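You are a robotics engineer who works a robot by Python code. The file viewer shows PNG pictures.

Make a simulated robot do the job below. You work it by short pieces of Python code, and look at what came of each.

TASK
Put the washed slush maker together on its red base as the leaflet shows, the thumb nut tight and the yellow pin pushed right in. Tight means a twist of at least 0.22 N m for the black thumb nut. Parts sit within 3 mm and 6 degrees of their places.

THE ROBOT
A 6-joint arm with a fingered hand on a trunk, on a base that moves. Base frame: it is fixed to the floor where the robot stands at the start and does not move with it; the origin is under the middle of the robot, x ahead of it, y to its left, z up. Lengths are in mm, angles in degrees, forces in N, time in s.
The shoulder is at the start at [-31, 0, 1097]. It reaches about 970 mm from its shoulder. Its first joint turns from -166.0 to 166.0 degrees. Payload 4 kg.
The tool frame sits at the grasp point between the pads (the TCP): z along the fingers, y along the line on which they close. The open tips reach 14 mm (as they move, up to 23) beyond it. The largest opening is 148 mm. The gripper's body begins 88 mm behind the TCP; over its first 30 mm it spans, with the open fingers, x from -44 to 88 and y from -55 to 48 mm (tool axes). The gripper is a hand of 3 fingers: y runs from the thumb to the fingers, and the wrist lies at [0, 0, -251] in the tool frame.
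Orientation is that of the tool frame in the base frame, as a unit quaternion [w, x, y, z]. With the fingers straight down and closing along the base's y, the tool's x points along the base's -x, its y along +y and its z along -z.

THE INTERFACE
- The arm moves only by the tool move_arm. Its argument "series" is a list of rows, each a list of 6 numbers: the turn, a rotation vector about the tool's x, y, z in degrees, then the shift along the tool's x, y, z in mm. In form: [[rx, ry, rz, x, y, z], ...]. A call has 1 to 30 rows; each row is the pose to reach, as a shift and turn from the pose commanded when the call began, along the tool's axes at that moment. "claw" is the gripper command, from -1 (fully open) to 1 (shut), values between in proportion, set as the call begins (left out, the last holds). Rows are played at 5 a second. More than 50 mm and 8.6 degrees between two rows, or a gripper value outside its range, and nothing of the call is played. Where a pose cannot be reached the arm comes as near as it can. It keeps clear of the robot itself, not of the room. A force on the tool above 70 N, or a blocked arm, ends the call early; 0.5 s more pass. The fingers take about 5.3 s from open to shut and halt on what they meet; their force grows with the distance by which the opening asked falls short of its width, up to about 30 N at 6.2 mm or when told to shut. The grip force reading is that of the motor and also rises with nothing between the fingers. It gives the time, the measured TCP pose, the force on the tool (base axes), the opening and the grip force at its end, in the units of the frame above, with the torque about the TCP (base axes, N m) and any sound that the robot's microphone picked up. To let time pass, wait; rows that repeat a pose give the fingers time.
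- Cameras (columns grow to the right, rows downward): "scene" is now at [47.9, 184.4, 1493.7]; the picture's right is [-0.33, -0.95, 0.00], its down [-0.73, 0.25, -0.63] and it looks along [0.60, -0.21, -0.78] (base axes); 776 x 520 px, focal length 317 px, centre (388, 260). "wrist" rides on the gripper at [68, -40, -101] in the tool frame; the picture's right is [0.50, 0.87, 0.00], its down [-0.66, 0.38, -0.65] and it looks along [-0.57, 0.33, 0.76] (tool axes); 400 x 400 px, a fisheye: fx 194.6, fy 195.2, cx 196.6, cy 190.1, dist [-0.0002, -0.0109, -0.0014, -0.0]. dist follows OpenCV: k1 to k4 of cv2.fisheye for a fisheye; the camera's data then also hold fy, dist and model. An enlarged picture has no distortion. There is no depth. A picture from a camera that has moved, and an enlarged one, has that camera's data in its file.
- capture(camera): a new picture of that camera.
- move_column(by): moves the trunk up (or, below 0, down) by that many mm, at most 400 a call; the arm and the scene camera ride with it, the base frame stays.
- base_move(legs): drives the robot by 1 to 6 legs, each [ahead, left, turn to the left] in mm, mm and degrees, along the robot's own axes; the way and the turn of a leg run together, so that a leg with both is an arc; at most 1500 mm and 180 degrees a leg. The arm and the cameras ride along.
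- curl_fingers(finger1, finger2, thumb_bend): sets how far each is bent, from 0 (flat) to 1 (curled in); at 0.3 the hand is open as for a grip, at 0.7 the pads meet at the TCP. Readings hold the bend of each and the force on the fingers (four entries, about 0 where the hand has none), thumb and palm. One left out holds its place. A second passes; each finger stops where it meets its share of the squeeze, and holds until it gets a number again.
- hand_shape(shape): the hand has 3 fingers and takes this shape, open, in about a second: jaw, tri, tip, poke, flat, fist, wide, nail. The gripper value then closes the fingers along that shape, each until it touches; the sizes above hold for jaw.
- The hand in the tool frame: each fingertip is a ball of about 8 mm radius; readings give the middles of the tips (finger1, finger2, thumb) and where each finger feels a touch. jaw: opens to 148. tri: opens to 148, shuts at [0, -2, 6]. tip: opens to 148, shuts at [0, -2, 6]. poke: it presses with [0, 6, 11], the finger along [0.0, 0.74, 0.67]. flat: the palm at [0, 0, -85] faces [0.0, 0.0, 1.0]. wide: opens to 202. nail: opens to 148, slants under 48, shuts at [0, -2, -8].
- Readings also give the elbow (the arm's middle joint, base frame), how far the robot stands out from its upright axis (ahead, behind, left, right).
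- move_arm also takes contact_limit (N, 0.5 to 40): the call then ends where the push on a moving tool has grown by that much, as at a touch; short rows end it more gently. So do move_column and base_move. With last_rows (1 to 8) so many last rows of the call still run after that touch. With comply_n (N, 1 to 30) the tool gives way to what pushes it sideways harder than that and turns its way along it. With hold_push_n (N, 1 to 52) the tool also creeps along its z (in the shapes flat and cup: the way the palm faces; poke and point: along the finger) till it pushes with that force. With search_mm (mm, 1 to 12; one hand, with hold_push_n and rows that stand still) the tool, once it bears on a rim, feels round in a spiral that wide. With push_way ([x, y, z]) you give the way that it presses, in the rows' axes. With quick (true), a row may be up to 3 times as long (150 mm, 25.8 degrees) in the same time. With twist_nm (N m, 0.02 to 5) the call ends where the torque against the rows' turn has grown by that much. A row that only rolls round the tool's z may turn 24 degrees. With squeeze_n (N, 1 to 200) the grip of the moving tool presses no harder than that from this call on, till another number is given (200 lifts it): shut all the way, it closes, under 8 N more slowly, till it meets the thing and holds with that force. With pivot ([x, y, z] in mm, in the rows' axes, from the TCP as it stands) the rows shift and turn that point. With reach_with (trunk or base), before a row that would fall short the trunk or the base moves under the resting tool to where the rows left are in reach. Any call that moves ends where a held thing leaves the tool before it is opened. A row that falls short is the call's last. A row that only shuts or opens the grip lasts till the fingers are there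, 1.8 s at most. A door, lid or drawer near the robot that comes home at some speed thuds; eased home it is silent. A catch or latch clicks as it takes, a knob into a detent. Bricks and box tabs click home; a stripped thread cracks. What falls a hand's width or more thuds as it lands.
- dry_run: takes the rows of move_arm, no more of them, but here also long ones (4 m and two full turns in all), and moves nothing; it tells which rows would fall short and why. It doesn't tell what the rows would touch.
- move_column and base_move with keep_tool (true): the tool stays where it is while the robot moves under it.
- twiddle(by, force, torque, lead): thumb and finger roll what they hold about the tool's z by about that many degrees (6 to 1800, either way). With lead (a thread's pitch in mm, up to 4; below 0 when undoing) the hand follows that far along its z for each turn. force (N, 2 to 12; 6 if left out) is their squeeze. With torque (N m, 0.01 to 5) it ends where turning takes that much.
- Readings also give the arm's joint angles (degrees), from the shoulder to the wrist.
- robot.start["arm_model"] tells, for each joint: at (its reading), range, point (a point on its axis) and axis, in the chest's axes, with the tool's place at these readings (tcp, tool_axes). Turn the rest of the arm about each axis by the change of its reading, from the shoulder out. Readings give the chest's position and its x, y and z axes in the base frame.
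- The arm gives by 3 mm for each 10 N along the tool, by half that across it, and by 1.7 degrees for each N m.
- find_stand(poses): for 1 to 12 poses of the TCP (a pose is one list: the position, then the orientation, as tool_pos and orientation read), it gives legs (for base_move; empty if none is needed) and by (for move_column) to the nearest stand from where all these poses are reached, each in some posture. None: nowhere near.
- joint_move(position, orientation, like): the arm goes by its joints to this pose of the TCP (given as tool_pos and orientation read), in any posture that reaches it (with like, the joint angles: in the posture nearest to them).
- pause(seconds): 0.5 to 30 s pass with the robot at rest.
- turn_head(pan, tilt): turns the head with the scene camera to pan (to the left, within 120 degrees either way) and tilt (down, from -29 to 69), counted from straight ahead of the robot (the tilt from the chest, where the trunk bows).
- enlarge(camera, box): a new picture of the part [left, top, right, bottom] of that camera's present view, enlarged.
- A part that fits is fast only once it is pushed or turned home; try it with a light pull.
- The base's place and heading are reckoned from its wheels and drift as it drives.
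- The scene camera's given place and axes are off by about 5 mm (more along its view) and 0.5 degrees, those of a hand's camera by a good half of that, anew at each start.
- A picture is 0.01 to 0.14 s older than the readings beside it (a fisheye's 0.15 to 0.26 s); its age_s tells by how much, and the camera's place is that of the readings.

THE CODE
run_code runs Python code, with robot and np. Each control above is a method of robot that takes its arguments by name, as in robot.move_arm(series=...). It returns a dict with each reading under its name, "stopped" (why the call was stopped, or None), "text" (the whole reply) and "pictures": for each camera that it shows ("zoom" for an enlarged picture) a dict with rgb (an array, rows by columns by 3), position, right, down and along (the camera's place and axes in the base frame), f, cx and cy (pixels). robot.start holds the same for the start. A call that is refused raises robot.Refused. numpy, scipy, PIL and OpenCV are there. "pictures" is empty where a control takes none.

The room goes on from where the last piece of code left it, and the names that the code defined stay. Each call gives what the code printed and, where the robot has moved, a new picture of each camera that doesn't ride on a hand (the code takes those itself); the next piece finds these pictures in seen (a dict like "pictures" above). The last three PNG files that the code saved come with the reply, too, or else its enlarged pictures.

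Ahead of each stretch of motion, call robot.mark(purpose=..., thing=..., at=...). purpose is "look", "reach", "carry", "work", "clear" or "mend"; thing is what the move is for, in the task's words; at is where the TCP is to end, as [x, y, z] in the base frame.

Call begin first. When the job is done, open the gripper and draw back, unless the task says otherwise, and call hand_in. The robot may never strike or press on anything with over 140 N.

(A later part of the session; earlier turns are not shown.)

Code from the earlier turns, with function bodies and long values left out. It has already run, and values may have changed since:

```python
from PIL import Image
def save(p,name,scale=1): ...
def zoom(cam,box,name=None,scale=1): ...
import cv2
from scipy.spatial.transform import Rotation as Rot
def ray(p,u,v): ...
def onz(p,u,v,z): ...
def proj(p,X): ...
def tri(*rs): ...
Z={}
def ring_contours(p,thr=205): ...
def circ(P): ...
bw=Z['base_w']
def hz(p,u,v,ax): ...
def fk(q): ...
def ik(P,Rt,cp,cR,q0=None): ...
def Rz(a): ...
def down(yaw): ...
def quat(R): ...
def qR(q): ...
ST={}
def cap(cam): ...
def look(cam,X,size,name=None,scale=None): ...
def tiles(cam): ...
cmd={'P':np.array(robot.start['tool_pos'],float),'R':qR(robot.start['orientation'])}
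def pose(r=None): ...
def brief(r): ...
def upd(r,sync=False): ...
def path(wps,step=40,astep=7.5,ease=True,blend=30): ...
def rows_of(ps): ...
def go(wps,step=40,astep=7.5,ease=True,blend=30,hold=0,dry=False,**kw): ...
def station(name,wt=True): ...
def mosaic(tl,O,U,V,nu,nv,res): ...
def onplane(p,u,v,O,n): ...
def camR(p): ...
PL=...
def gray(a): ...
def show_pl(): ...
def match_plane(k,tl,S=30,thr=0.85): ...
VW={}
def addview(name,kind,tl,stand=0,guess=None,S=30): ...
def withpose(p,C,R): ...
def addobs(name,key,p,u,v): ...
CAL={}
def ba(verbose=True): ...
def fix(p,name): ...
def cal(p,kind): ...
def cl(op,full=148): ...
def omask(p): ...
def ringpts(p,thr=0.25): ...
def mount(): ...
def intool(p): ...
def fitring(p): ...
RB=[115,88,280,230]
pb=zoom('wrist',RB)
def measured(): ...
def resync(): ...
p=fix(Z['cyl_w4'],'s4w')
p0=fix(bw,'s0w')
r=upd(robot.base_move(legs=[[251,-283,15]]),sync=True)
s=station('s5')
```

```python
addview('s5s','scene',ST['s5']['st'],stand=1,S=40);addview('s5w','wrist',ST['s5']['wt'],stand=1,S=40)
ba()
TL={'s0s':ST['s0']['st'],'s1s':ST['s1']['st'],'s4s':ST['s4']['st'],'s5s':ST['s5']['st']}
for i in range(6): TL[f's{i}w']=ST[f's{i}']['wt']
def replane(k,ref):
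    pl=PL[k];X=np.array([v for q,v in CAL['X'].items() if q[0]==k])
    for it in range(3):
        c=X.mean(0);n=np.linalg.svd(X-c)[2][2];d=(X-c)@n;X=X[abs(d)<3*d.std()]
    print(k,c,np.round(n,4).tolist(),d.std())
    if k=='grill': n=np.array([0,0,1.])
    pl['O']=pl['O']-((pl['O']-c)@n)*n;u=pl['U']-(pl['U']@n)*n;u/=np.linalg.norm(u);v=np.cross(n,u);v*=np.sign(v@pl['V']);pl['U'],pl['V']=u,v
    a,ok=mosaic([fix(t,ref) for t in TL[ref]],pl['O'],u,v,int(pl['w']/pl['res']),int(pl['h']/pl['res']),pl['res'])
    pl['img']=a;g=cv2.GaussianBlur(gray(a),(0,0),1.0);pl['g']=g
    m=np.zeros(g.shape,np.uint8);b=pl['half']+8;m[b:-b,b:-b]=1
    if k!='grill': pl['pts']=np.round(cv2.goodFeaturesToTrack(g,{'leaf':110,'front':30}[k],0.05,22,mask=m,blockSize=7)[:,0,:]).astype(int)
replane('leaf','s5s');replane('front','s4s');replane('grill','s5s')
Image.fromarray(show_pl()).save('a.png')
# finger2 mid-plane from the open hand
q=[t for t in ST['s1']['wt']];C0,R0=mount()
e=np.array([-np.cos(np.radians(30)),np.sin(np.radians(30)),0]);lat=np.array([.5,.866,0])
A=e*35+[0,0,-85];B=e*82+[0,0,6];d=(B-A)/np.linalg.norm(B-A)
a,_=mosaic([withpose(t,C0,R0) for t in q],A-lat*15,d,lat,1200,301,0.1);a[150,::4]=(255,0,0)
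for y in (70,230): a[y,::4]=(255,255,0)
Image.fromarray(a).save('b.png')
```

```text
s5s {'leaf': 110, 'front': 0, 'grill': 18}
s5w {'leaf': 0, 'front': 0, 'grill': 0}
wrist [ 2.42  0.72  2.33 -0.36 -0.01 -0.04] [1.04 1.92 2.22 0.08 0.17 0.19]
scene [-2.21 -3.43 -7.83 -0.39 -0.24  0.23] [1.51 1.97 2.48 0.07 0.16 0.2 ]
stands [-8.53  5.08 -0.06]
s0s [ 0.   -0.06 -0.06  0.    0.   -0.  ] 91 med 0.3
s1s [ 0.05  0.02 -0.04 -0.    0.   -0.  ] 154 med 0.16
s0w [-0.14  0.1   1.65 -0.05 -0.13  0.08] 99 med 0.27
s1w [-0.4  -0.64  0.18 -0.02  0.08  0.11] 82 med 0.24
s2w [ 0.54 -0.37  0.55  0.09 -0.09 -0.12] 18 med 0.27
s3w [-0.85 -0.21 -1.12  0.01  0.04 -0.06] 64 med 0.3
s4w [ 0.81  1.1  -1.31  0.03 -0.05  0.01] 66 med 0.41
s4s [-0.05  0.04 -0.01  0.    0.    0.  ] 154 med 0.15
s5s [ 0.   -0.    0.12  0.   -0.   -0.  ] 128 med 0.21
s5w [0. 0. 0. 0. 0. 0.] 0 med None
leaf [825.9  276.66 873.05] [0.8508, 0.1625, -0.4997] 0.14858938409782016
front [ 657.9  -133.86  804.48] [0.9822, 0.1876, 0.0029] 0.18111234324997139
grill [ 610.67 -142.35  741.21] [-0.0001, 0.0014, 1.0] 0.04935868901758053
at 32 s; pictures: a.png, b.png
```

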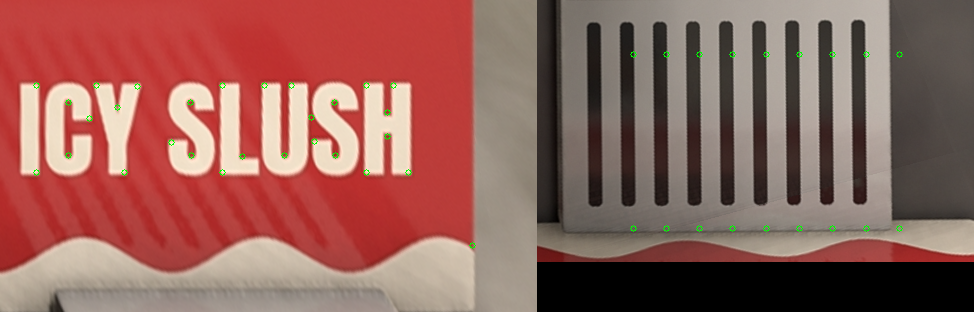

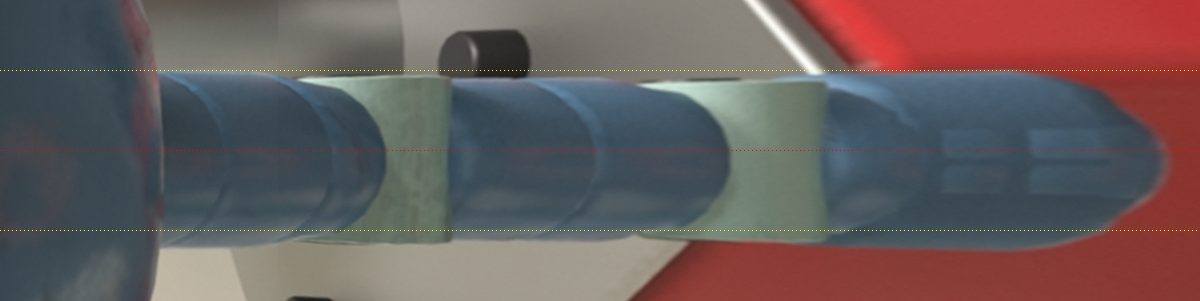

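```python
pl=PL['grill'];pl['O']=pl['O']-pl['U']*38*0.4-pl['V']*28*0.4
a,ok=mosaic([fix(t,'s5s') for t in TL['s5s']],pl['O'],pl['U'],pl['V'],int(pl['w']/pl['res']),int(pl['h']/pl['res']),pl['res']);pl['img']=a;pl['g']=cv2.GaussianBlur(gray(a),(0,0),1.0)
MC,MR=mount()
def mount(): return MC,MR
def cdir(X): d=MR.T@(np.array(X)-MC); return d
f2pts=[cdir(A+d*30+lat*1.0),cdir(A+d*100+lat*1.0)]
sv=CAL['wrist'];CAL['wrist']=np.zeros(6);xr=fitring(pb)[0];CAL['wrist']=sv;print('ring uncal',xr);ringcam=cdir(xr[:3])
def extra(m):
    R=MR@Rot.from_rotvec(np.radians(m[3:6])).as_matrix();C=MC+MR@m[:3]
    return np.r_[[(C+R@c)@lat/0.25 for c in f2pts],((C+R@ringcam)-[1.9,-1.9,5.6])/[.8,.8,.8]]
import inspect
def ba(verbose=True):
    names=list(VW);cnt={}
    for n in names:
        for q in VW[n]['obs']: cnt.setdefault(q,[]).append(n)
    keys=[];X0=[]
    for q,ns in cnt.items():
        rs=[(VW[n].get('Cc',VW[n]['C']),VW[n].get('Rc',VW[n]['R'])@VW[n]['obs'][q]) for n in ns]
        D=np.array([d for _,d in rs])
        if len(ns)<2 or (D@D.T).min()>np.cos(np.radians(3)): continue
        keys.append(q);X0.append(tri(*rs)[0])
    ki={q:i for i,q in enumerate(keys)};nst=max(VW[n]['stand'] for n in names)
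    ob=[(j,ki[q],d) for j,n in enumerate(names) for q,d in VW[n]['obs'].items() if q in ki]
    oj=np.array([o[0] for o in ob]);ok_=np.array([o[1] for o in ob]);od=np.array([o[2] for o in ob])
    e1=np.cross(od,[0,1,0.01]);e1/=np.linalg.norm(e1,axis=1)[:,None];e2=np.cross(od,e1)
    sig=np.array([0.0002 if VW[names[j]]['kind']=='scene' else 0.0005 for j in oj])
    ng=12+3*nst;nv=len(names)
    def poses(x):
        Cs=[];Rs=[]
        for j,n in enumerate(names):
            v=VW[n];m=x[0:6] if v['kind']=='wrist' else x[6:12];e=x[ng+6*j:ng+6*j+6]
            C=v['C']+v['R']@m[:3]+e[:3];R=Rot.from_rotvec(np.radians(e[3:])).as_matrix()@v['R']@Rot.from_rotvec(np.radians(m[3:])).as_matrix()
            if v['stand']<nst:
                s=x[12+3*v['stand']:15+3*v['stand']];Q=Rz(s[2]);C=Q@(C-[600,0,0])+[600+s[0],s[1],0];R=Q@R
            Cs.append(C);Rs.append(R)
        return np.array(Cs),np.array(Rs)
    ps=np.r_[[3]*3,[.3]*3,5,5,10,[.5]*3,[30,30,3]*nst,np.concatenate([[.7]*3+[.12]*3 if VW[n]['kind']=='wrist' else [.3]*3+[.04]*3 for n in names])]
    npar=ng+6*nv
    def resid(x):
        Cs,Rs=poses(x);X=x[npar:].reshape(-1,3)
        d=np.einsum('nij,ni->nj',Rs[oj],X[ok_]-Cs[oj]);d/=np.linalg.norm(d,axis=1)[:,None]
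        return np.stack([(d*e1).sum(1),(d*e2).sum(1)],1)/sig[:,None]
    x=np.r_[np.zeros(npar),np.array(X0).ravel()]
    if CAL.get('nst')==nst: x[:ng]=CAL['x'][:ng]
    for it in range(12):
        r0=resid(x);w=1/np.sqrt(1+(r0**2).sum(1)/4) if it>2 else np.ones(len(r0))
        J=np.zeros((len(r0),2,len(x)))
        for i in range(ng):
            y=x.copy();y[i]+=1e-3;J[:,:,i]=(resid(y)-r0)/1e-3
        for i in range(6):
            y=x.copy();y[ng+i:npar:6]+=1e-3;J[np.arange(len(r0)),:,ng+6*oj+i]=(resid(y)-r0)/1e-3
        for i in range(3):
            y=x.copy();y[npar+i::3]+=1e-3;J[np.arange(len(r0)),:,npar+3*ok_+i]=(resid(y)-r0)/1e-3
        J=(J*w[:,None,None]).reshape(-1,len(x));rr=(r0*w[:,None]).ravel()
        A=J.T@J;b=J.T@rr;A[np.arange(npar),np.arange(npar)]+=1/ps**2;b[:npar]+=x[:npar]/ps**2
        e0=extra(x[:6]);Je=np.array([(extra(x[:6]+1e-3*np.eye(6)[i])-e0)/1e-3 for i in range(6)]).T
        A[:6,:6]+=Je.T@Je;b[:6]+=Je.T@e0
        x-=np.linalg.solve(A+1e-6*np.eye(len(x)),b)
    sd=np.sqrt(np.diag(np.linalg.inv(A+1e-6*np.eye(len(x)))));Cs,Rs=poses(x);r0=np.linalg.norm(resid(x),axis=1)
    for j,n in enumerate(names): VW[n]['Cc'],VW[n]['Rc']=Cs[j],Rs[j]
    CAL.update(x=x,nst=nst,wrist=x[:6],scene=x[6:12],X={q:x[npar+3*i:npar+3*i+3] for q,i in ki.items()},res={(names[j],keys[k]):r for j,k,r in zip(oj,ok_,r0)})
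    if verbose:
        print('wrist',x[:6],sd[:6],extra(x[:6]));print('scene',x[6:12],sd[6:12]);print('stands',x[12:ng])
        for j,n in list(enumerate(names))[-(verbose if verbose is not True else 99):]: print(n,x[ng+6*j:ng+6*j+6],(oj==j).sum(),'med',round(float(np.median(r0[oj==j])),2) if (oj==j).any() else None)
def rematch(n,S=24):
    v=VW[n];g=(v['Cc'],v['Rc']);man={q:d for q,d in v['obs'].items() if isinstance(q,str)}
    addview(n,v['kind'],TL[n],v['stand'],guess=g,S=S);VW[n]['Cc'],VW[n]['Rc']=g;VW[n]['obs'].update(man)
for n in list(VW): rematch(n)
# studs as landmarks: dark blobs
def blob(p,X,rad=11):
    uv=proj(p,X)[0];H,W=p['rgb'].shape[:2];dep=(np.array(X)-p['position'])@p['along']
    if dep<1: return None
    pts=proj(p,np.array(X)+rad*np.r_[np.eye(3),-np.eye(3)]);lo=np.floor(pts.min(0)).astype(int);hi=np.ceil(pts.max(0)).astype(int)
    if lo.min()<0 or hi[0]>=W or hi[1]>=H: return None
    return uv
def virt(tl,X,size,res):
    C=tl[0]['position'];n=np.array(X)-C;n/=np.linalg.norm(n);u=np.cross(n,[0,0,1.]);u/=np.linalg.norm(u);v=np.cross(n,u)
    N=int(size/res);O=np.array(X)-(u+v)*res*(N-1)/2
    a,ok=mosaic(tl,O,u,v,N,N,res);dist=np.linalg.norm(np.array(X)-C)
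    return dict(rgb=a,ok=ok,position=np.array(C),right=u,down=v,along=n,f=dist/res,cx=(N-1)/2,cy=(N-1)/2)
def addworld(n,key,o_d): VW[n]['obs'][key]=VW[n]['Rc'].T@o_d[1]
ba()
AX=tri(ray(fix(Z['sq_s5'],'s5s'),596/1.5,254/1.5),ray(fix(Z['top_w5'],'s5w'),466/2.5,659/2.5),ray(fix(Z['cyl_w4'],'s4w'),486/2.5,741/2.5));print(AX);AX=AX[0]
EX=Rz(10.8)@[1,0,0];EY=Rz(10.8)@[0,1,0]
SP={f'stud{i}':np.r_[AX[:2],863]+EX*a+EY*b for i,(a,b) in enumerate([(-53,53),(-53,-53),(53,53),(53,-53)])}
rows=[]
for k,X in SP.items():
    rows.append(np.hstack([virt([fix(t,n) for t in TL[n]],X,30,0.25)['rgb'] for n in VW]))
Image.fromarray(np.vstack(rows)).save('a.png');print(list(VW))
```

```text
ring uncal [ 2.18 -0.9   4.81  0.91 -0.28 34.94  8.05]
s0s {'leaf': 50, 'front': 28, 'grill': 18}
s1s {'leaf': 110, 'front': 28, 'grill': 18}
s0w {'leaf': 82, 'front': 17, 'grill': 17}
s1w {'leaf': 47, 'front': 27, 'grill': 18}
s2w {'leaf': 24, 'front': 0, 'grill': 0}
s3w {'leaf': 48, 'front': 25, 'grill': 0}
s4w {'leaf': 62, 'front': 25, 'grill': 16}
s4s {'leaf': 110, 'front': 28, 'grill': 18}
s5s {'leaf': 110, 'front': 28, 'grill': 18}
s5w {'leaf': 87, 'front': 0, 'grill': 0}
wrist [-0.6  -0.66  0.9  -0.25 -0.11  0.07] [0.34 0.7  0.71 0.08 0.1  0.12] [ 0.36 -0.08 -0.78  0.69 -0.02]
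scene [-0.47 -2.8  -4.69 -0.49 -0.17  0.35] [1.3  1.02 1.33 0.06 0.1  0.13]
stands [-5.53  4.28 -0.03]
s0s [-0.08 -0.05  0.07  0.    0.   -0.  ] 96 med 0.32
s1s [-0.01  0.02  0.13 -0.    0.01 -0.  ] 156 med 0.16
s0w [-0.67  0.66  0.88  0.07 -0.06  0.11] 115 med 0.28
s1w [-0.01 -1.02 -0.03 -0.03  0.1   0.11] 92 med 0.21
s2w [ 0.64 -0.62  1.11  0.1  -0.11 -0.13] 24 med 0.2
s3w [-0.6  -0.45 -1.14 -0.02  0.04 -0.06] 73 med 0.14
s4w [ 1.65  1.36 -2.61 -0.02 -0.02 -0.02] 103 med 0.3
s4s [-0.09  0.05  0.15 -0.    0.01 -0.  ] 156 med 0.16
s5s [ 0.19  0.04 -0.34  0.01 -0.01  0.01] 156 med 0.24
s5w [-1.03 -0.21  1.75 -0.04 -0.    0.01] 87 med 0.28
(array([ 755.51, -116.45, 1030.9 ]), [0.4, 0.18, 0.44])
['s0s', 's1s', 's0w', 's1w', 's2w', 's3w', 's4w', 's4s', 's5s', 's5w']
at 32 s; pictures: a.png
```

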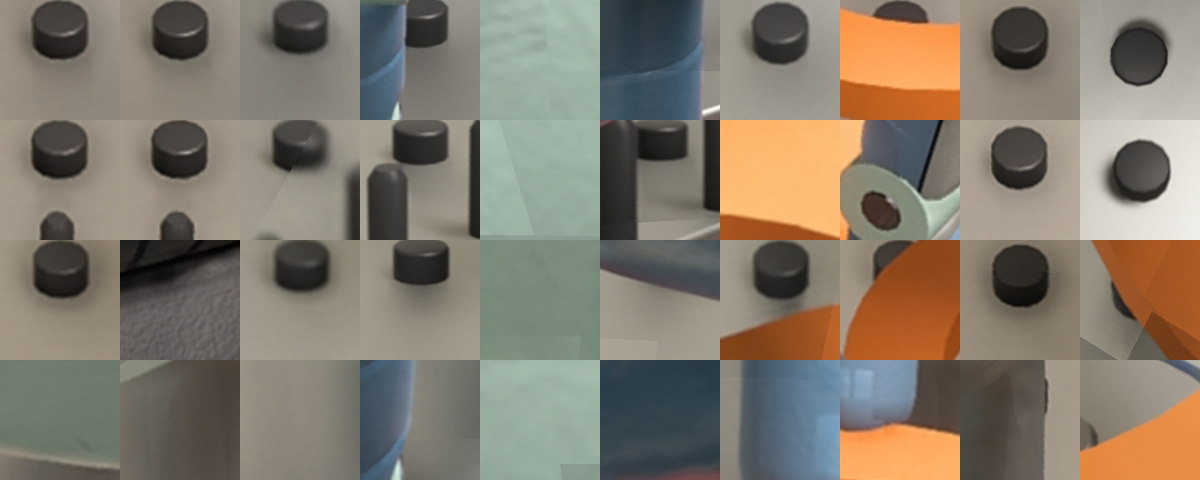

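```python
for k in SP: SP[k][2]=872
def studobs(n,k):
    X=CAL['X'].get(k,SP[k]);p=virt([fix(t,n) for t in TL[n]],X,26,0.2)
    if not p['ok'].all(): return False
    g=cv2.GaussianBlur(gray(p['rgb']),(0,0),1);N=len(g);yy,xx=np.mgrid[:N,:N];rr=np.hypot(xx-p['cx'],yy-p['cy'])*.2
    fg=np.percentile(g[rr<4],50);bg=np.percentile(g[rr>11],20)
    if bg<fg*1.4: return False
    nl,lab,st,ce=cv2.connectedComponentsWithStats((g<(fg+bg)/2).astype(np.uint8))
    l=np.bincount(lab[rr<4]).argmax()
    if l==0: return False
    c=cv2.findContours((lab==l).astype(np.uint8),cv2.RETR_EXTERNAL,cv2.CHAIN_APPROX_NONE)[0][0];h=cv2.convexHull(c);M=cv2.moments(h)
    cz=abs(p['along'][2]);exp=np.pi*49*cz+14*8*np.sqrt(1-cz*cz)
    if abs(M['m00']*.04/exp-1)>0.1: return False
    addworld(n,k,ray(p,M['m10']/M['m00'],M['m01']/M['m00']));return True
for n in VW: print(n,[studobs(n,k) for k in SP])
addobs('s5s','tip',Z['sq_s5'],596/1.5,254/1.5);addobs('s5w','tip',Z['top_w5'],466/2.5,659/2.5);addobs('s4w','tip',Z['cyl_w4'],486/2.5,741/2.5)
ba()
for k in list(SP)+['tip']: print(k,CAL['X'].get(k),[(n,round(v,1)) for (n,q),v in CAL['res'].items() if q==k])
X=CAL['X'];print('mid',(X['stud1']+X['stud2'])/2,np.degrees(np.arctan2(*(X['stud2']-X['stud0'])[1::-1])),np.degrees(np.arctan2(*(X['stud0']-X['stud1'])[1::-1])))
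def calmount():
    m=CAL['wrist'];return MC+MR@m[:3],MR@Rot.from_rotvec(np.radians(m[3:6])).as_matrix()
def toolfrom(n):
    C,R=calmount();Rt=VW[n]['Rc']@R.T;return VW[n]['Cc']-Rt@C,Rt
print('tool',toolfrom('s5w')[0],pose()[0],'ring',VW['s5w']['Cc']+VW['s5w']['Rc']@ringcam)
p=fix(Z['sq_s5'],'s5s');AX=X['tip']
for z in (992,994,996): print(z,circ(np.array([onz(p,u/1.5,v/1.5,z) for u,v in [(249,530),(914,540),(580,778),(330,700),(830,700),(320,375),(850,390)]])),[onz(p,u/1.5,v/1.5,z) for u,v in [(528,603),(681,574),(484,495)]])
pw=fix(Z['top_w5'],'s5w');print('nut',[onz(pw,691/2.5,838/2.5,z) for z in (730,740)],np.linalg.norm(onz(pw,647/2.5,838/2.5,738)-onz(pw,737/2.5,838/2.5,738)))
Z['nut_w5']=look('wrist',onz(pw,691/2.5,838/2.5,735),70,'a.png')
Z['aug_s5']=look('scene',[975,-338,770],150,'b.png')
Z['bowl_s5']=look('scene',[760,-430,810],250,'c.png')
```

```text
s0s [True, True, True, False]
s1s [True, True, False, False]
s0w [True, True, True, False]
s1w [False, False, True, False]
s2w [False, False, False, False]
s3w [False, False, False, False]
s4w [True, False, True, False]
s4s [False, False, False, False]
s5s [True, True, True, False]
s5w [False, True, False, False]
wrist [-0.62 -0.69  0.87 -0.24 -0.1   0.08] [0.34 0.7  0.71 0.07 0.1  0.12] [ 0.33 -0.06 -0.71  0.65 -0.01]
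scene [-0.38 -3.13 -4.68 -0.52 -0.18  0.35] [1.29 1.   1.33 0.06 0.09 0.13]
stands [-5.6   4.18 -0.02]
s0s [-0.08 -0.05  0.06  0.    0.   -0.  ] 99 med 0.32
s1s [-0.02  0.03  0.13 -0.    0.   -0.  ] 158 med 0.16
s0w [-0.64  0.61  0.92  0.08 -0.07  0.11] 118 med 0.26
s1w [ 0.02 -1.02 -0.05 -0.02  0.11  0.11] 93 med 0.21
s2w [ 0.63 -0.57  1.11  0.1  -0.1  -0.12] 24 med 0.2
s3w [-0.58 -0.43 -1.16 -0.01  0.04 -0.06] 73 med 0.14
s4w [ 1.69  1.21 -2.71 -0.01 -0.03 -0.01] 106 med 0.32
s4s [-0.1   0.06  0.15 -0.    0.01 -0.  ] 156 med 0.15
s5s [ 0.22  0.02 -0.34  0.01 -0.01  0.01] 160 med 0.24
s5w [-1.18 -0.12  1.84 -0.06  0.01 -0.01] 89 med 0.28
stud0 [693.5  -74.23 872.51] [('s0s', np.float64(0.7)), ('s1s', np.float64(0.5)), ('s0w', np.float64(0.8)), ('s4w', np.float64(0.5)), ('s5s', np.float64(0.6))]
stud1 [ 713.06 -178.06  872.7 ] [('s0s', np.float64(0.5)), ('s1s', np.float64(0.6)), ('s0w', np.float64(0.0)), ('s5s', np.float64(0.5)), ('s5w', np.float64(2.8))]
stud2 [796.89 -54.63 872.77] [('s0s', np.float64(0.1)), ('s0w', np.float64(0.2)), ('s1w', np.float64(0.6)), ('s4w', np.float64(2.1)), ('s5s', np.float64(0.3))]
stud3 None []
tip [ 755.48 -116.64 1030.48] [('s4w', np.float64(3.0)), ('s5s', np.float64(0.9)), ('s5w', np.float64(0.5))]
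mid [ 754.98 -116.35  872.73] 10.732554558288571 100.6716848257956
tool [ 761.83 -110.28 1107.21] [ 761.8 -110.1 1106.2] ring [ 759.9  -110.31 1101.62]
992 [ 758.97 -116.96   30.69    0.34] [array([ 749.97, -111.35,  992.  ]), array([ 752.54, -125.58,  992.  ]), array([ 763.7 , -108.63,  992.  ])]
994 [ 757.09 -116.7    30.57    0.34] [array([ 748.13, -111.1 ,  994.  ]), array([ 750.69, -125.28,  994.  ]), array([ 761.8 , -108.39,  994.  ])]
996 [ 755.21 -116.43   30.45    0.34] [array([ 746.28, -110.86,  996.  ]), array([ 748.84, -124.98,  996.  ]), array([ 759.9 , -108.16,  996.  ])]
nut [array([969.06, -93.52, 730.  ]), array([963.12, -93.47, 740.  ])] 35.49915257874838
at 32 s; pictures: a.png, b.png, c.png
```

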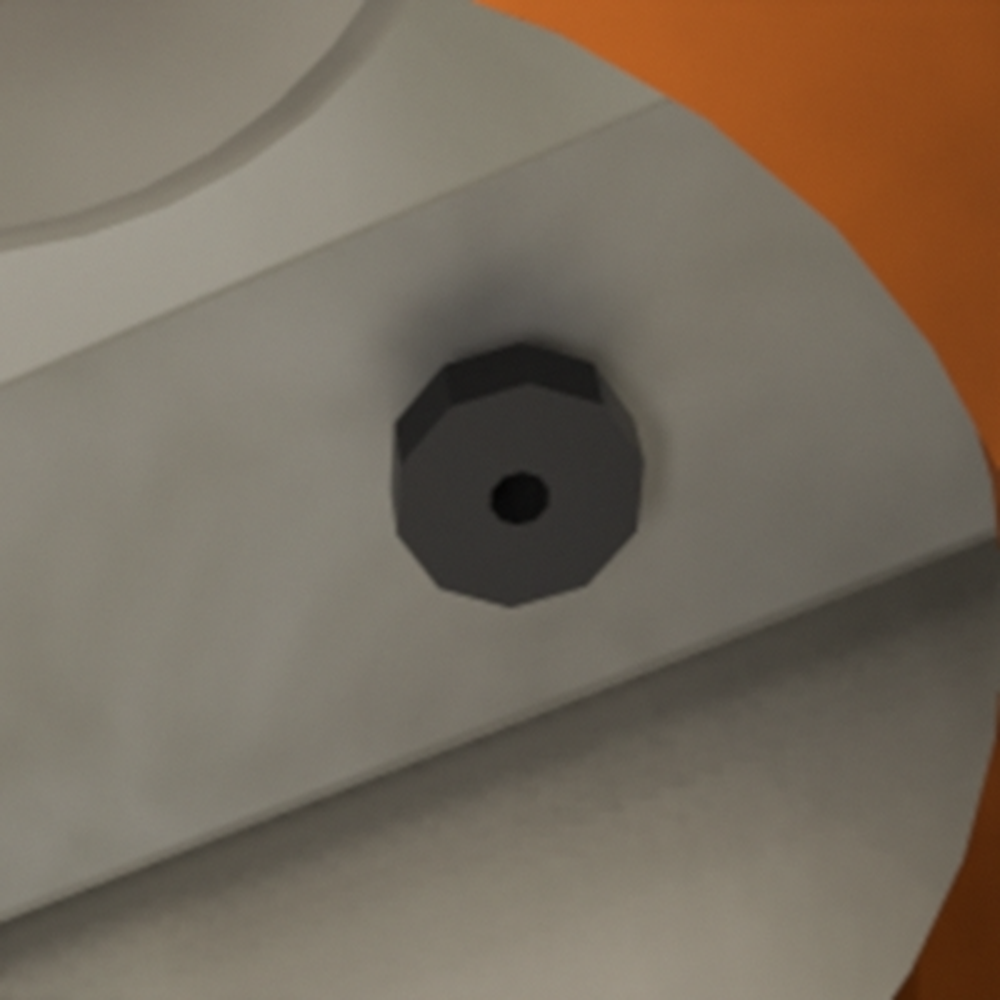

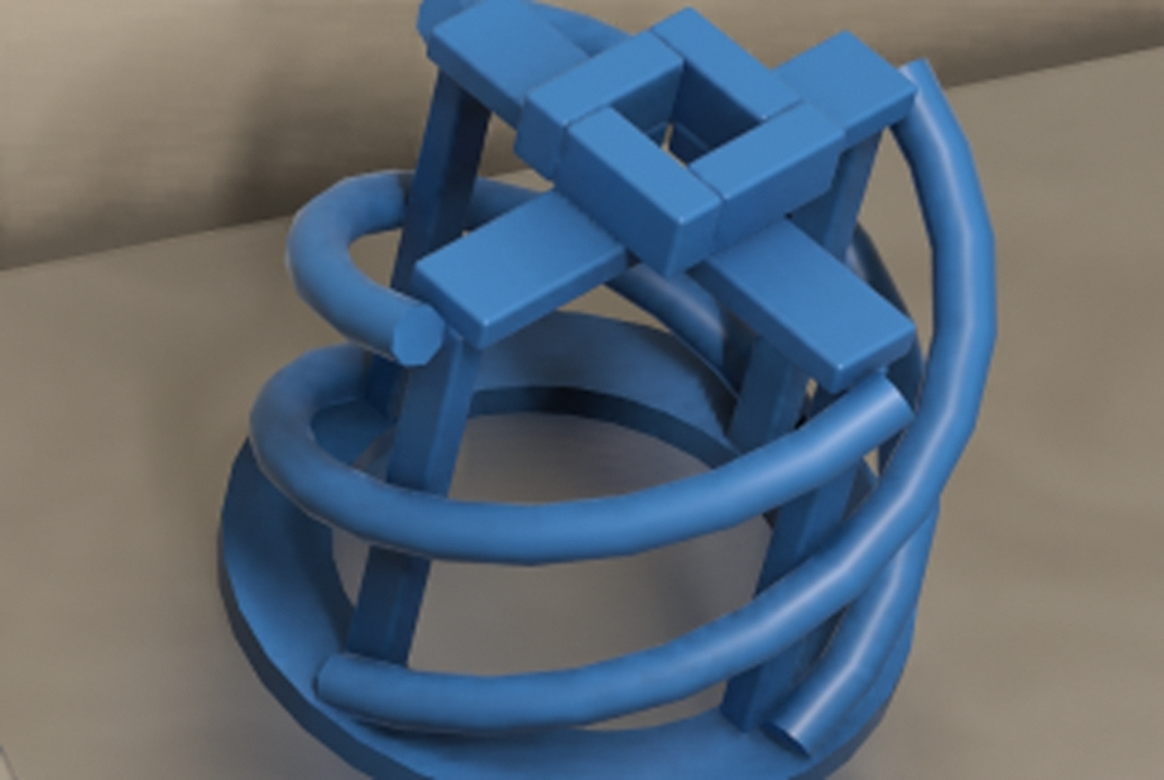

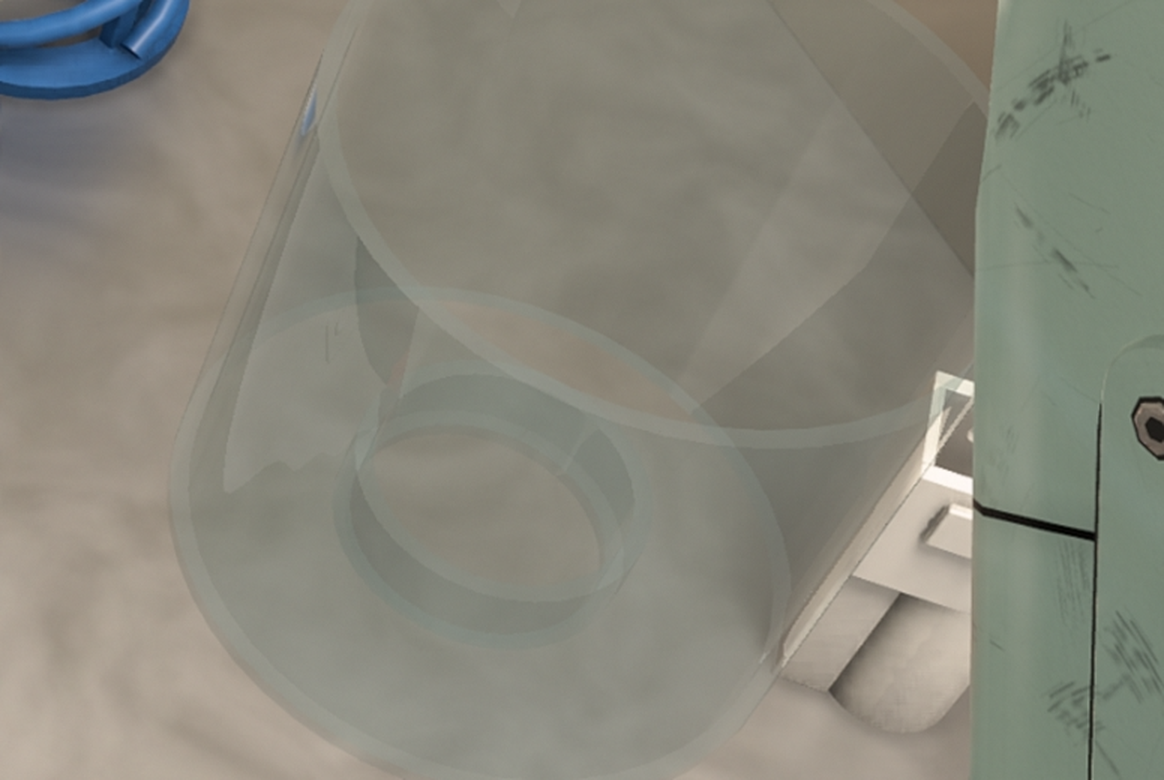

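```python
Z['aug_s5b']=look('scene',[975,-338,775],190);Z['bowl_s5b']=look('scene',[760,-430,830],330)
Z['hold_s5']=look('scene',[660,85,760],110);Z['handle_s5']=look('scene',[452,272,760],120);Z['lid_s5']=look('scene',[612,245,735],230)
Z['hold_w5']=look('wrist',[660,85,760],110);Z['bowl_w5']=look('wrist',[750,-450,820],260);Z['tap_w5']=look('wrist',[725,-525,800],110)
resync()
r=go([([757.2,-116.5,1060],down(-45)),([757.2,-116.5,1015],down(-45))],step=20)
def locate(name,scene=False,S=24,verbose=2):
    s=station(name);st=CAL['nst'] if 'STAND' not in globals() else STAND
    for kind,key in [('wrist','w')]+([('scene','s')] if scene else []):
        if kind=='scene':
            s['st']=[look('scene',X,sz) for X,sz in [(PL['leaf']['O']+PL['leaf']['U']*a+PL['leaf']['V']*b,230) for a in (110,320) for b in (90,220)]+[([630,-138,780],240),([755,-116,900],260)]]
        tl=s['wt'] if kind=='wrist' else s['st'];n=name+key;TL[n]=tl;g=cal(tl[0],kind);g=(g['position'],camR(g))
        addview(n,kind,tl,st,guess=g,S=S);VW[n]['Cc'],VW[n]['Rc']=g
    ba(False)
    for key in 'ws':
        if name+key in VW: print([studobs(name+key,k) for k in SP])
    ba(verbose)
    P,R=toolfrom(name+'w');print('tool by vision',P,'-cmd',P-cmd['P'],np.degrees(Rot.from_matrix(R@cmd['R'].T).as_rotvec()))
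    return P,R
P,R=locate('s6')
print('ring',VW['s6w']['Cc']+VW['s6w']['Rc']@ringcam)
p=zoom('wrist',RB);print(fitring(p));Z['top_w6']=p
def overlay(p,curves,name,scale=2.5,col=(0,255,0)):
    a=cv2.resize(p['rgb'],None,fx=scale,fy=scale,interpolation=cv2.INTER_CUBIC)
    for c in curves:
        for u,v in proj(p,c): cv2.circle(a,(int(round((u+.5)*scale-.5)),int(round((v+.5)*scale-.5))),1,col,-1)
    if name: Image.fromarray(a).save(name)
    return a
def circle(c,r,n=60,R=np.eye(3)):
    t=np.linspace(0,2*np.pi,n,endpoint=False);return np.array(c)+(np.c_[np.cos(t),np.sin(t),0*t]*r)@R.T
AX=CAL['X']['tip']
overlay(fix(p,'s6w'),[circle([AX[0],AX[1],996],30.5),circle(AX,3,12)],'a.png');
```

```text
resync [ 0.61  0.03 -0.42] [ 0.04  0.01 -0.02]
stopped: None | time: 34.3 | tool_pos: [757.8, -117.0, 1015.1] | force: [-1.0, 0.9, -0.9] | torque: [-0.01, -0.04, 0.02] | opening: 93.1 | grip_force: 5.2 | finger forces: [5.1, 4.6, 0.0, 0.0, 4.0, 0.0] | fingertips: [[47.1, 27.8, 4.7], [-44.8, 26.4, 6.4], [-0.2, -58.0, 5.6]] | joint angles: [0.7, 18.1, 0.0, 94.3, 0.2, 58.6, -30.6] | chest position: [228.0, -256.2, 1101.8]
   > touch: [[42.5, 24.8, 7.0], [-40.0, 22.8, 6.9], [1.0, -52.5, 5.6]]
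   > joints allow a turn about the tool's z of: [200.0, -140.0]
   err [ 0.6 -0.5  0.1] [0.   0.   0.23]
s6w {'leaf': 61, 'front': 0, 'grill': 0}
[True, True, False, False]
wrist [-0.66 -0.63  0.85 -0.2  -0.08  0.09] [0.34 0.7  0.71 0.07 0.1  0.12] [ 0.24 -0.05 -0.65  0.62 -0.  ]
scene [-0.53 -3.37 -4.15 -0.58 -0.18  0.37] [1.26 1.   1.32 0.06 0.09 0.12]
stands [-5.66  4.36 -0.01]
s5w [-1.33  0.17  1.15 -0.07  0.02 -0.01] 89 med 0.29
s6w [ 0.54 -0.62  2.08  0.02 -0.09 -0.01] 63 med 0.45
tool by vision [ 758.33 -117.63 1015.52] -cmd [ 1.13 -1.13  0.52] [0.09 0.04 0.2 ]
ring [ 756.36 -117.64 1009.93]
(array([ 1.35, -1.49,  5.75,  1.16,  0.44, 34.89,  7.42]), np.float64(0.09444035811517537))
at 34 s; pictures: scene, a.png
```

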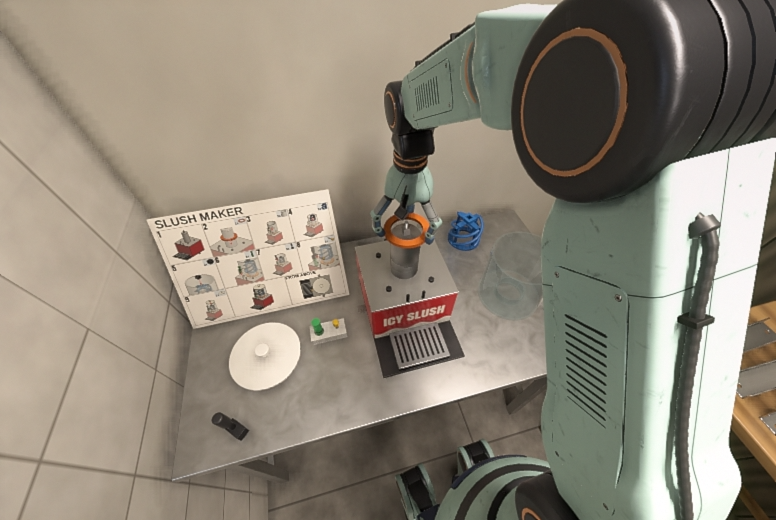

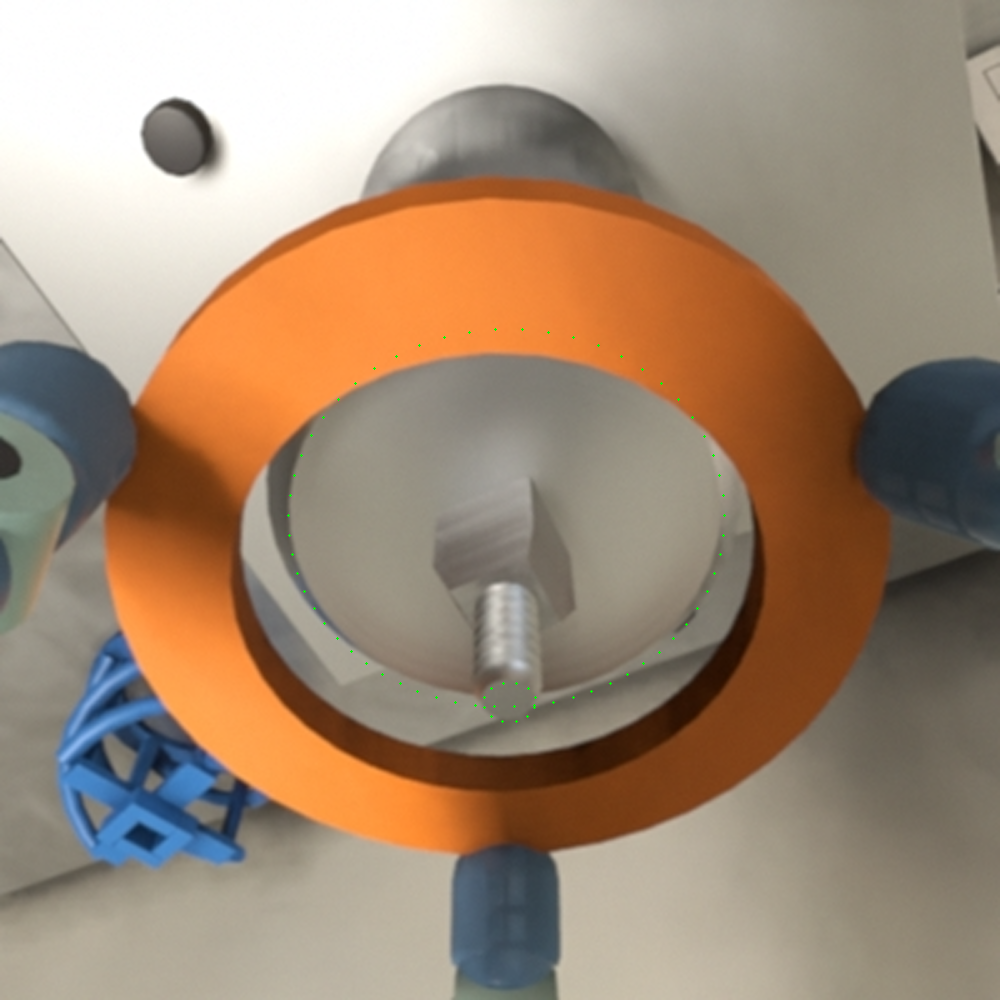

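```python
addobs('s6w','tip',Z['top_w6'],510/2.5,702/2.5);ba(1);AX=CAL['X']['tip'];print(AX)
def sil(p,u,v,ax=None):
    ax=AX if ax is None else ax;o,d=ray(p,u,v);n=np.array([-d[1],d[0]]);n/=np.linalg.norm(n);return round(float((o[:2]-ax[:2])@n),2)
p=fix(Z['sq_s5'],'s5s');print([sil(p,u/1.5,v/1.5) for u,v in [(204,600),(955,590),(249,530),(914,540),(546,330),(638,330)]])
p=fix(Z['top_s5'],'s5s');print([sil(p,u/1.5,v/1.5) for u,v in [(445,250),(757,230),(447,550),(720,560)]])
p=fix(Z['top_w6'],'s6w');print([sil(p,u/2.5,v/2.5) for u,v in [(267,495),(293,510),(718,500)]])
print(circ(np.array([onz(p,u/2.5,v/2.5,868.5) for u,v in [(365,190),(400,128),(450,95),(502,85),(560,97),(610,138),(638,190)]])))
print('sq corners',tri(ray(p,530/2.5,477/2.5),ray(fix(Z['sq_s5'],'s5s'),528/1.5,603/1.5)))
print('auger hub',tri(ray(p,146/2.5,838/2.5),ray(fix(Z['aug_s5'],'s5s'),686/1.5,116/1.5)))
print('machine back corner',onz(p,338/2.5,683/2.5,868.5),'table back edge',onz(p,430/2.5,743/2.5,719),onz(p,0,893/2.5,719))
print('ring',VW['s6w']['Cc']+VW['s6w']['Rc']@ringcam)
save(ST['s6']['wrist'],'a.png',2.5)
Z['arm_s6']=zoom('scene',[360,0,620,240],'b.png',1.8)
p=zoom('scene',[130,180,260,340],'c.png',1.5)
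```

```text
wrist [-0.67 -0.63  0.85 -0.2  -0.08  0.09] [0.33 0.7  0.71 0.07 0.1  0.12] [ 0.24 -0.04 -0.65  0.62 -0.  ]
scene [-0.58 -3.4  -4.13 -0.58 -0.18  0.37] [1.26 1.   1.32 0.06 0.09 0.12]
stands [-5.64  4.37 -0.01]
s6w [ 0.48 -0.72  2.04  0.03 -0.1  -0.01] 64 med 0.47
[ 755.18 -116.2  1029.84]
[34.31, -34.15, 30.21, -29.99, 4.1, -3.99]
[34.2, -34.23, 33.83, -34.18]
[-32.97, -29.4, 29.18]
[ 754.07 -115.7    33.84    0.1 ]
sq corners (array([ 746.41, -110.54,  994.89]), [0.09, 0.09])
auger hub (array([ 976.83, -342.04,  813.19]), [0.42, 0.42])
machine back corner [ 870.38 -200.9   868.5 ] table back edge [1038.19 -228.97  719.  ] [1093.39 -533.35  719.  ]
ring [ 756.32 -117.72 1009.9 ]
at 34 s; pictures: a.png, b.png, c.png
```

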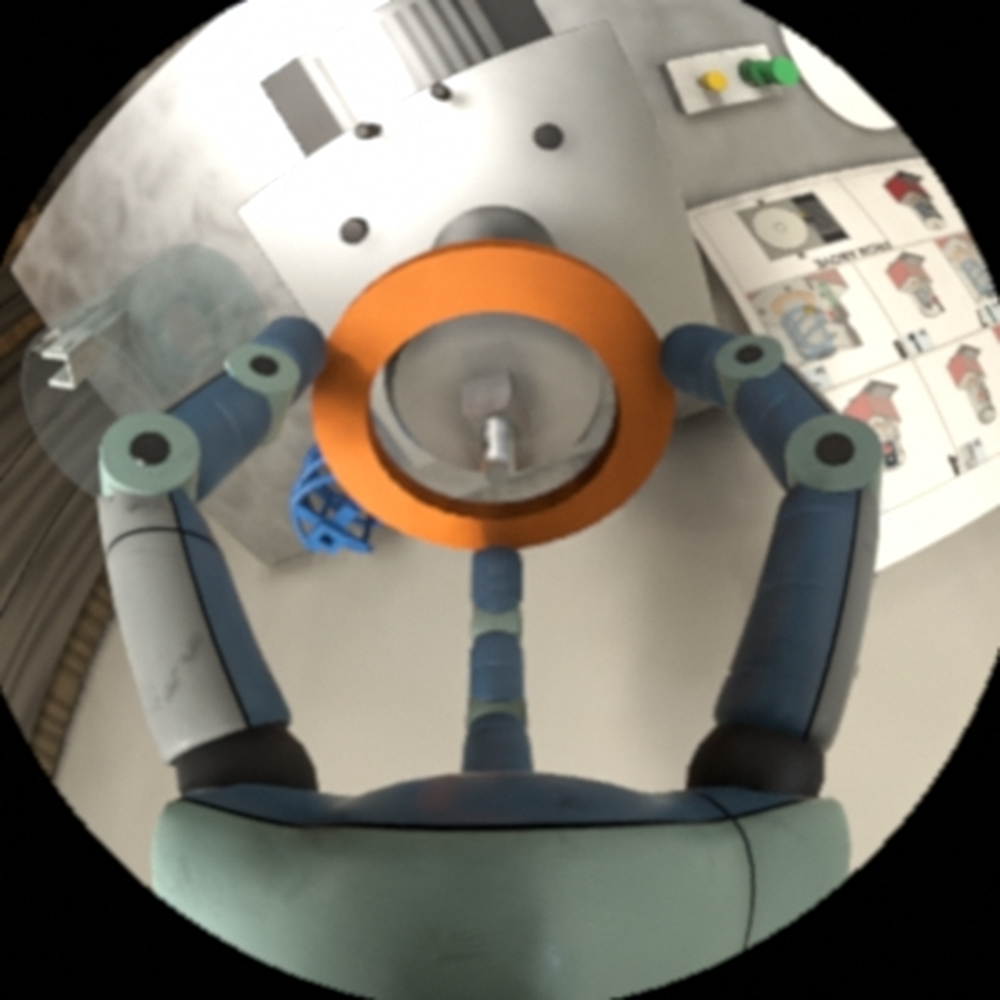

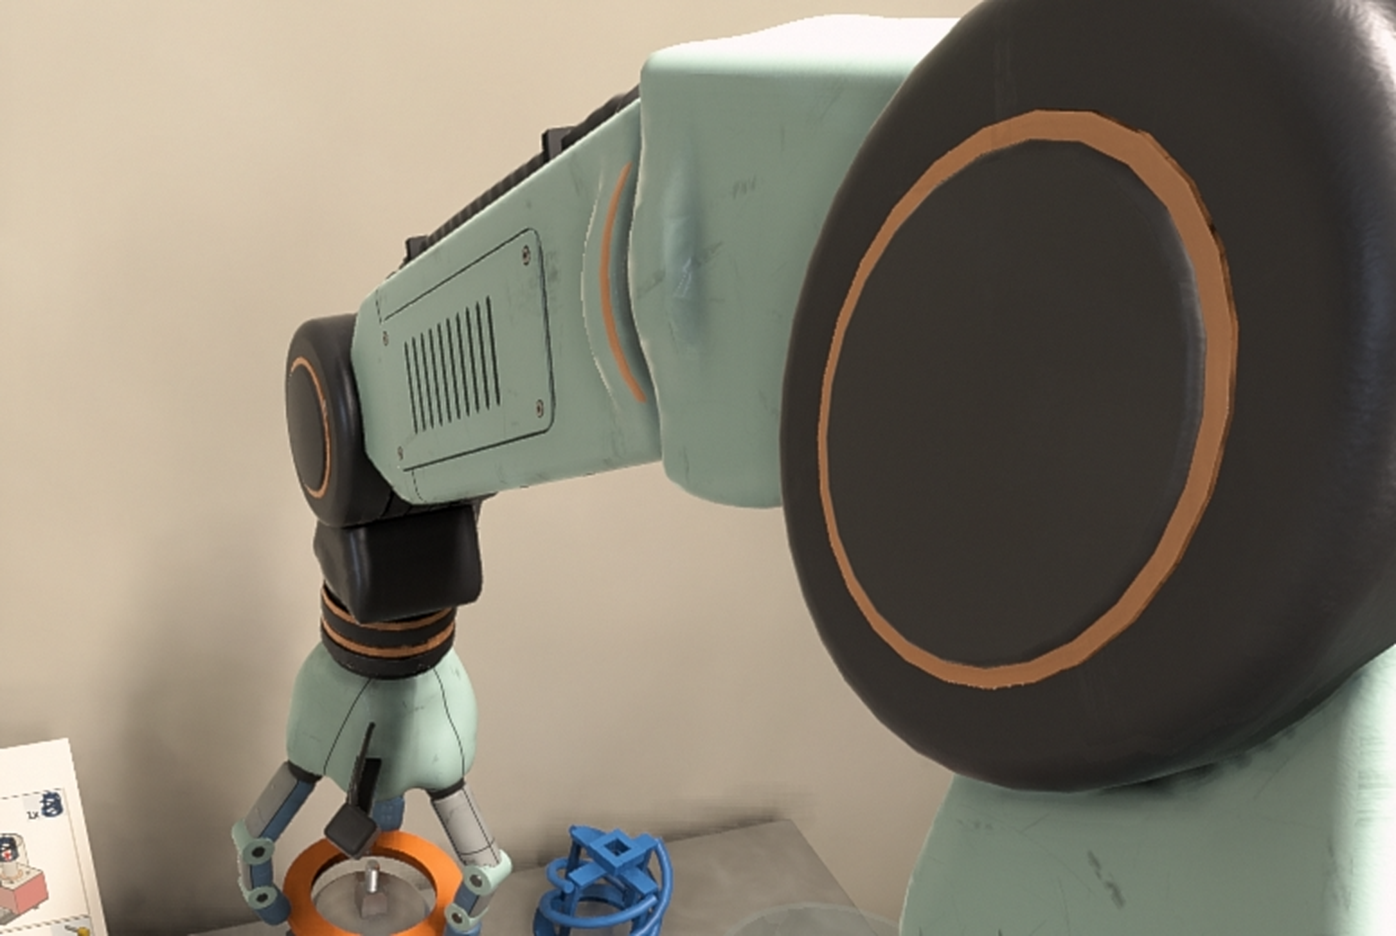

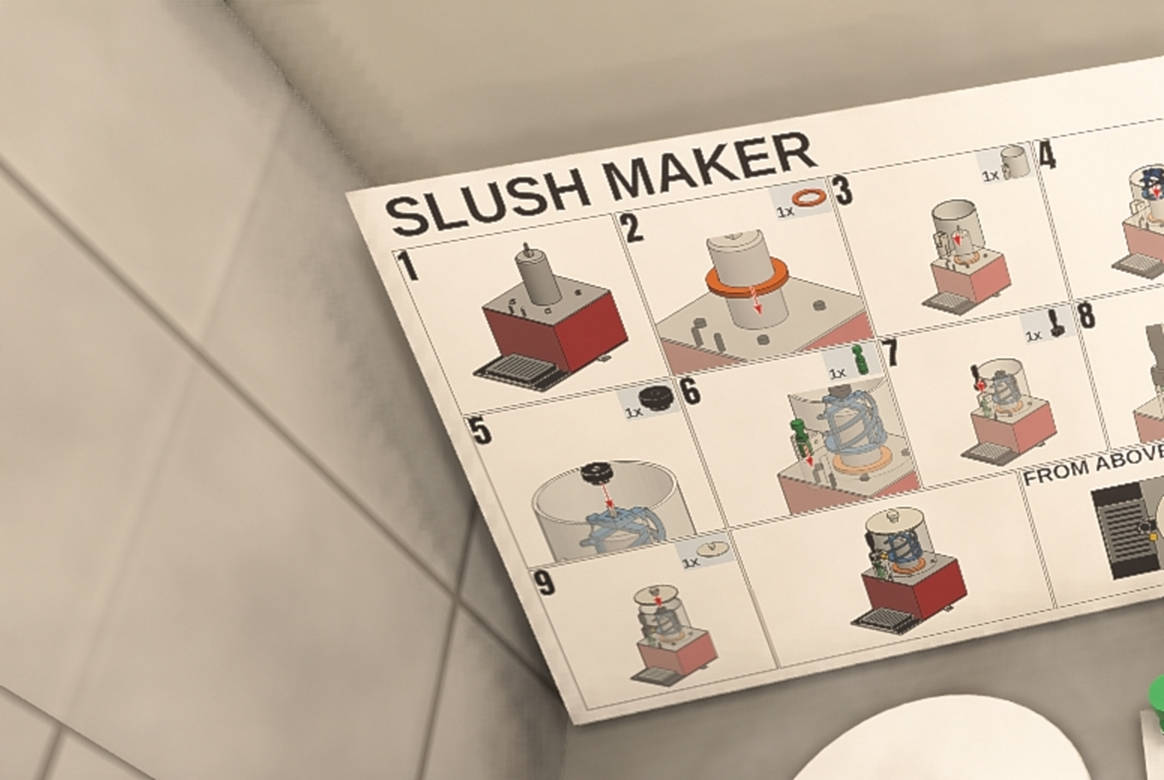

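```python
P0=cmd['P']+[-1.4,1.7,0]
r=go([([P0[0],P0[1],1011],cmd['R']),([P0[0],P0[1],950],cmd['R'])],step=4.5,blend=1,contact_limit=2.5)
P,R=locate('s7')
print('ring',VW['s7w']['Cc']+VW['s7w']['Rc']@ringcam)
save(ST['s7']['wrist'],'a.png',2.5)
p=look('scene',[755,-116,950],240,'b.png')
```

```text
stopped: None | time: 37.9 | tool_pos: [754.9, -115.0, 949.6] | force: [-0.7, -0.4, -0.6] | torque: [-0.03, -0.01, -0.02] | opening: 93.2 | grip_force: 4.6 | finger forces: [5.1, 4.5, 0.0, 0.1, 3.8, 0.0] | fingertips: [[47.1, 27.8, 4.7], [-44.8, 26.4, 6.4], [-0.2, -58.0, 5.6]] | joint angles: [0.4, 22.9, 0.0, 98.6, 0.1, 49.7, -30.3] | chest position: [228.0, -256.2, 1101.8]
   > touch: [[43.5, 25.1, 7.3], [-40.2, 23.3, 6.9], [0.6, -51.9, 6.6]]
   > joints allow a turn about the tool's z of: [200.0, -140.0]
   err [-0.9 -0.2 -0.4] [0.   0.   0.23]
s7w {'leaf': 47, 'front': 0, 'grill': 0}
[True, True, False, False]
wrist [-0.68 -0.6   0.86 -0.19 -0.07  0.1 ] [0.33 0.69 0.71 0.07 0.09 0.12] [ 0.21 -0.02 -0.67  0.64 -0.  ]
scene [-0.74 -3.44 -4.21 -0.59 -0.17  0.38] [1.25 1.   1.31 0.06 0.09 0.12]
stands [-5.72  4.61 -0.02]
s6w [ 0.44 -0.55  1.89  0.04 -0.09 -0.02] 64 med 0.45
s7w [ 0.07 -0.52  0.44 -0.01 -0.04  0.04] 49 med 0.37
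tool by vision [ 755.17 -115.16  950.79] -cmd [-0.63 -0.36  0.79] [0.08 0.03 0.19]
ring [ 753.22 -115.18  945.19]
at 38 s; pictures: scene, a.png, b.png
```

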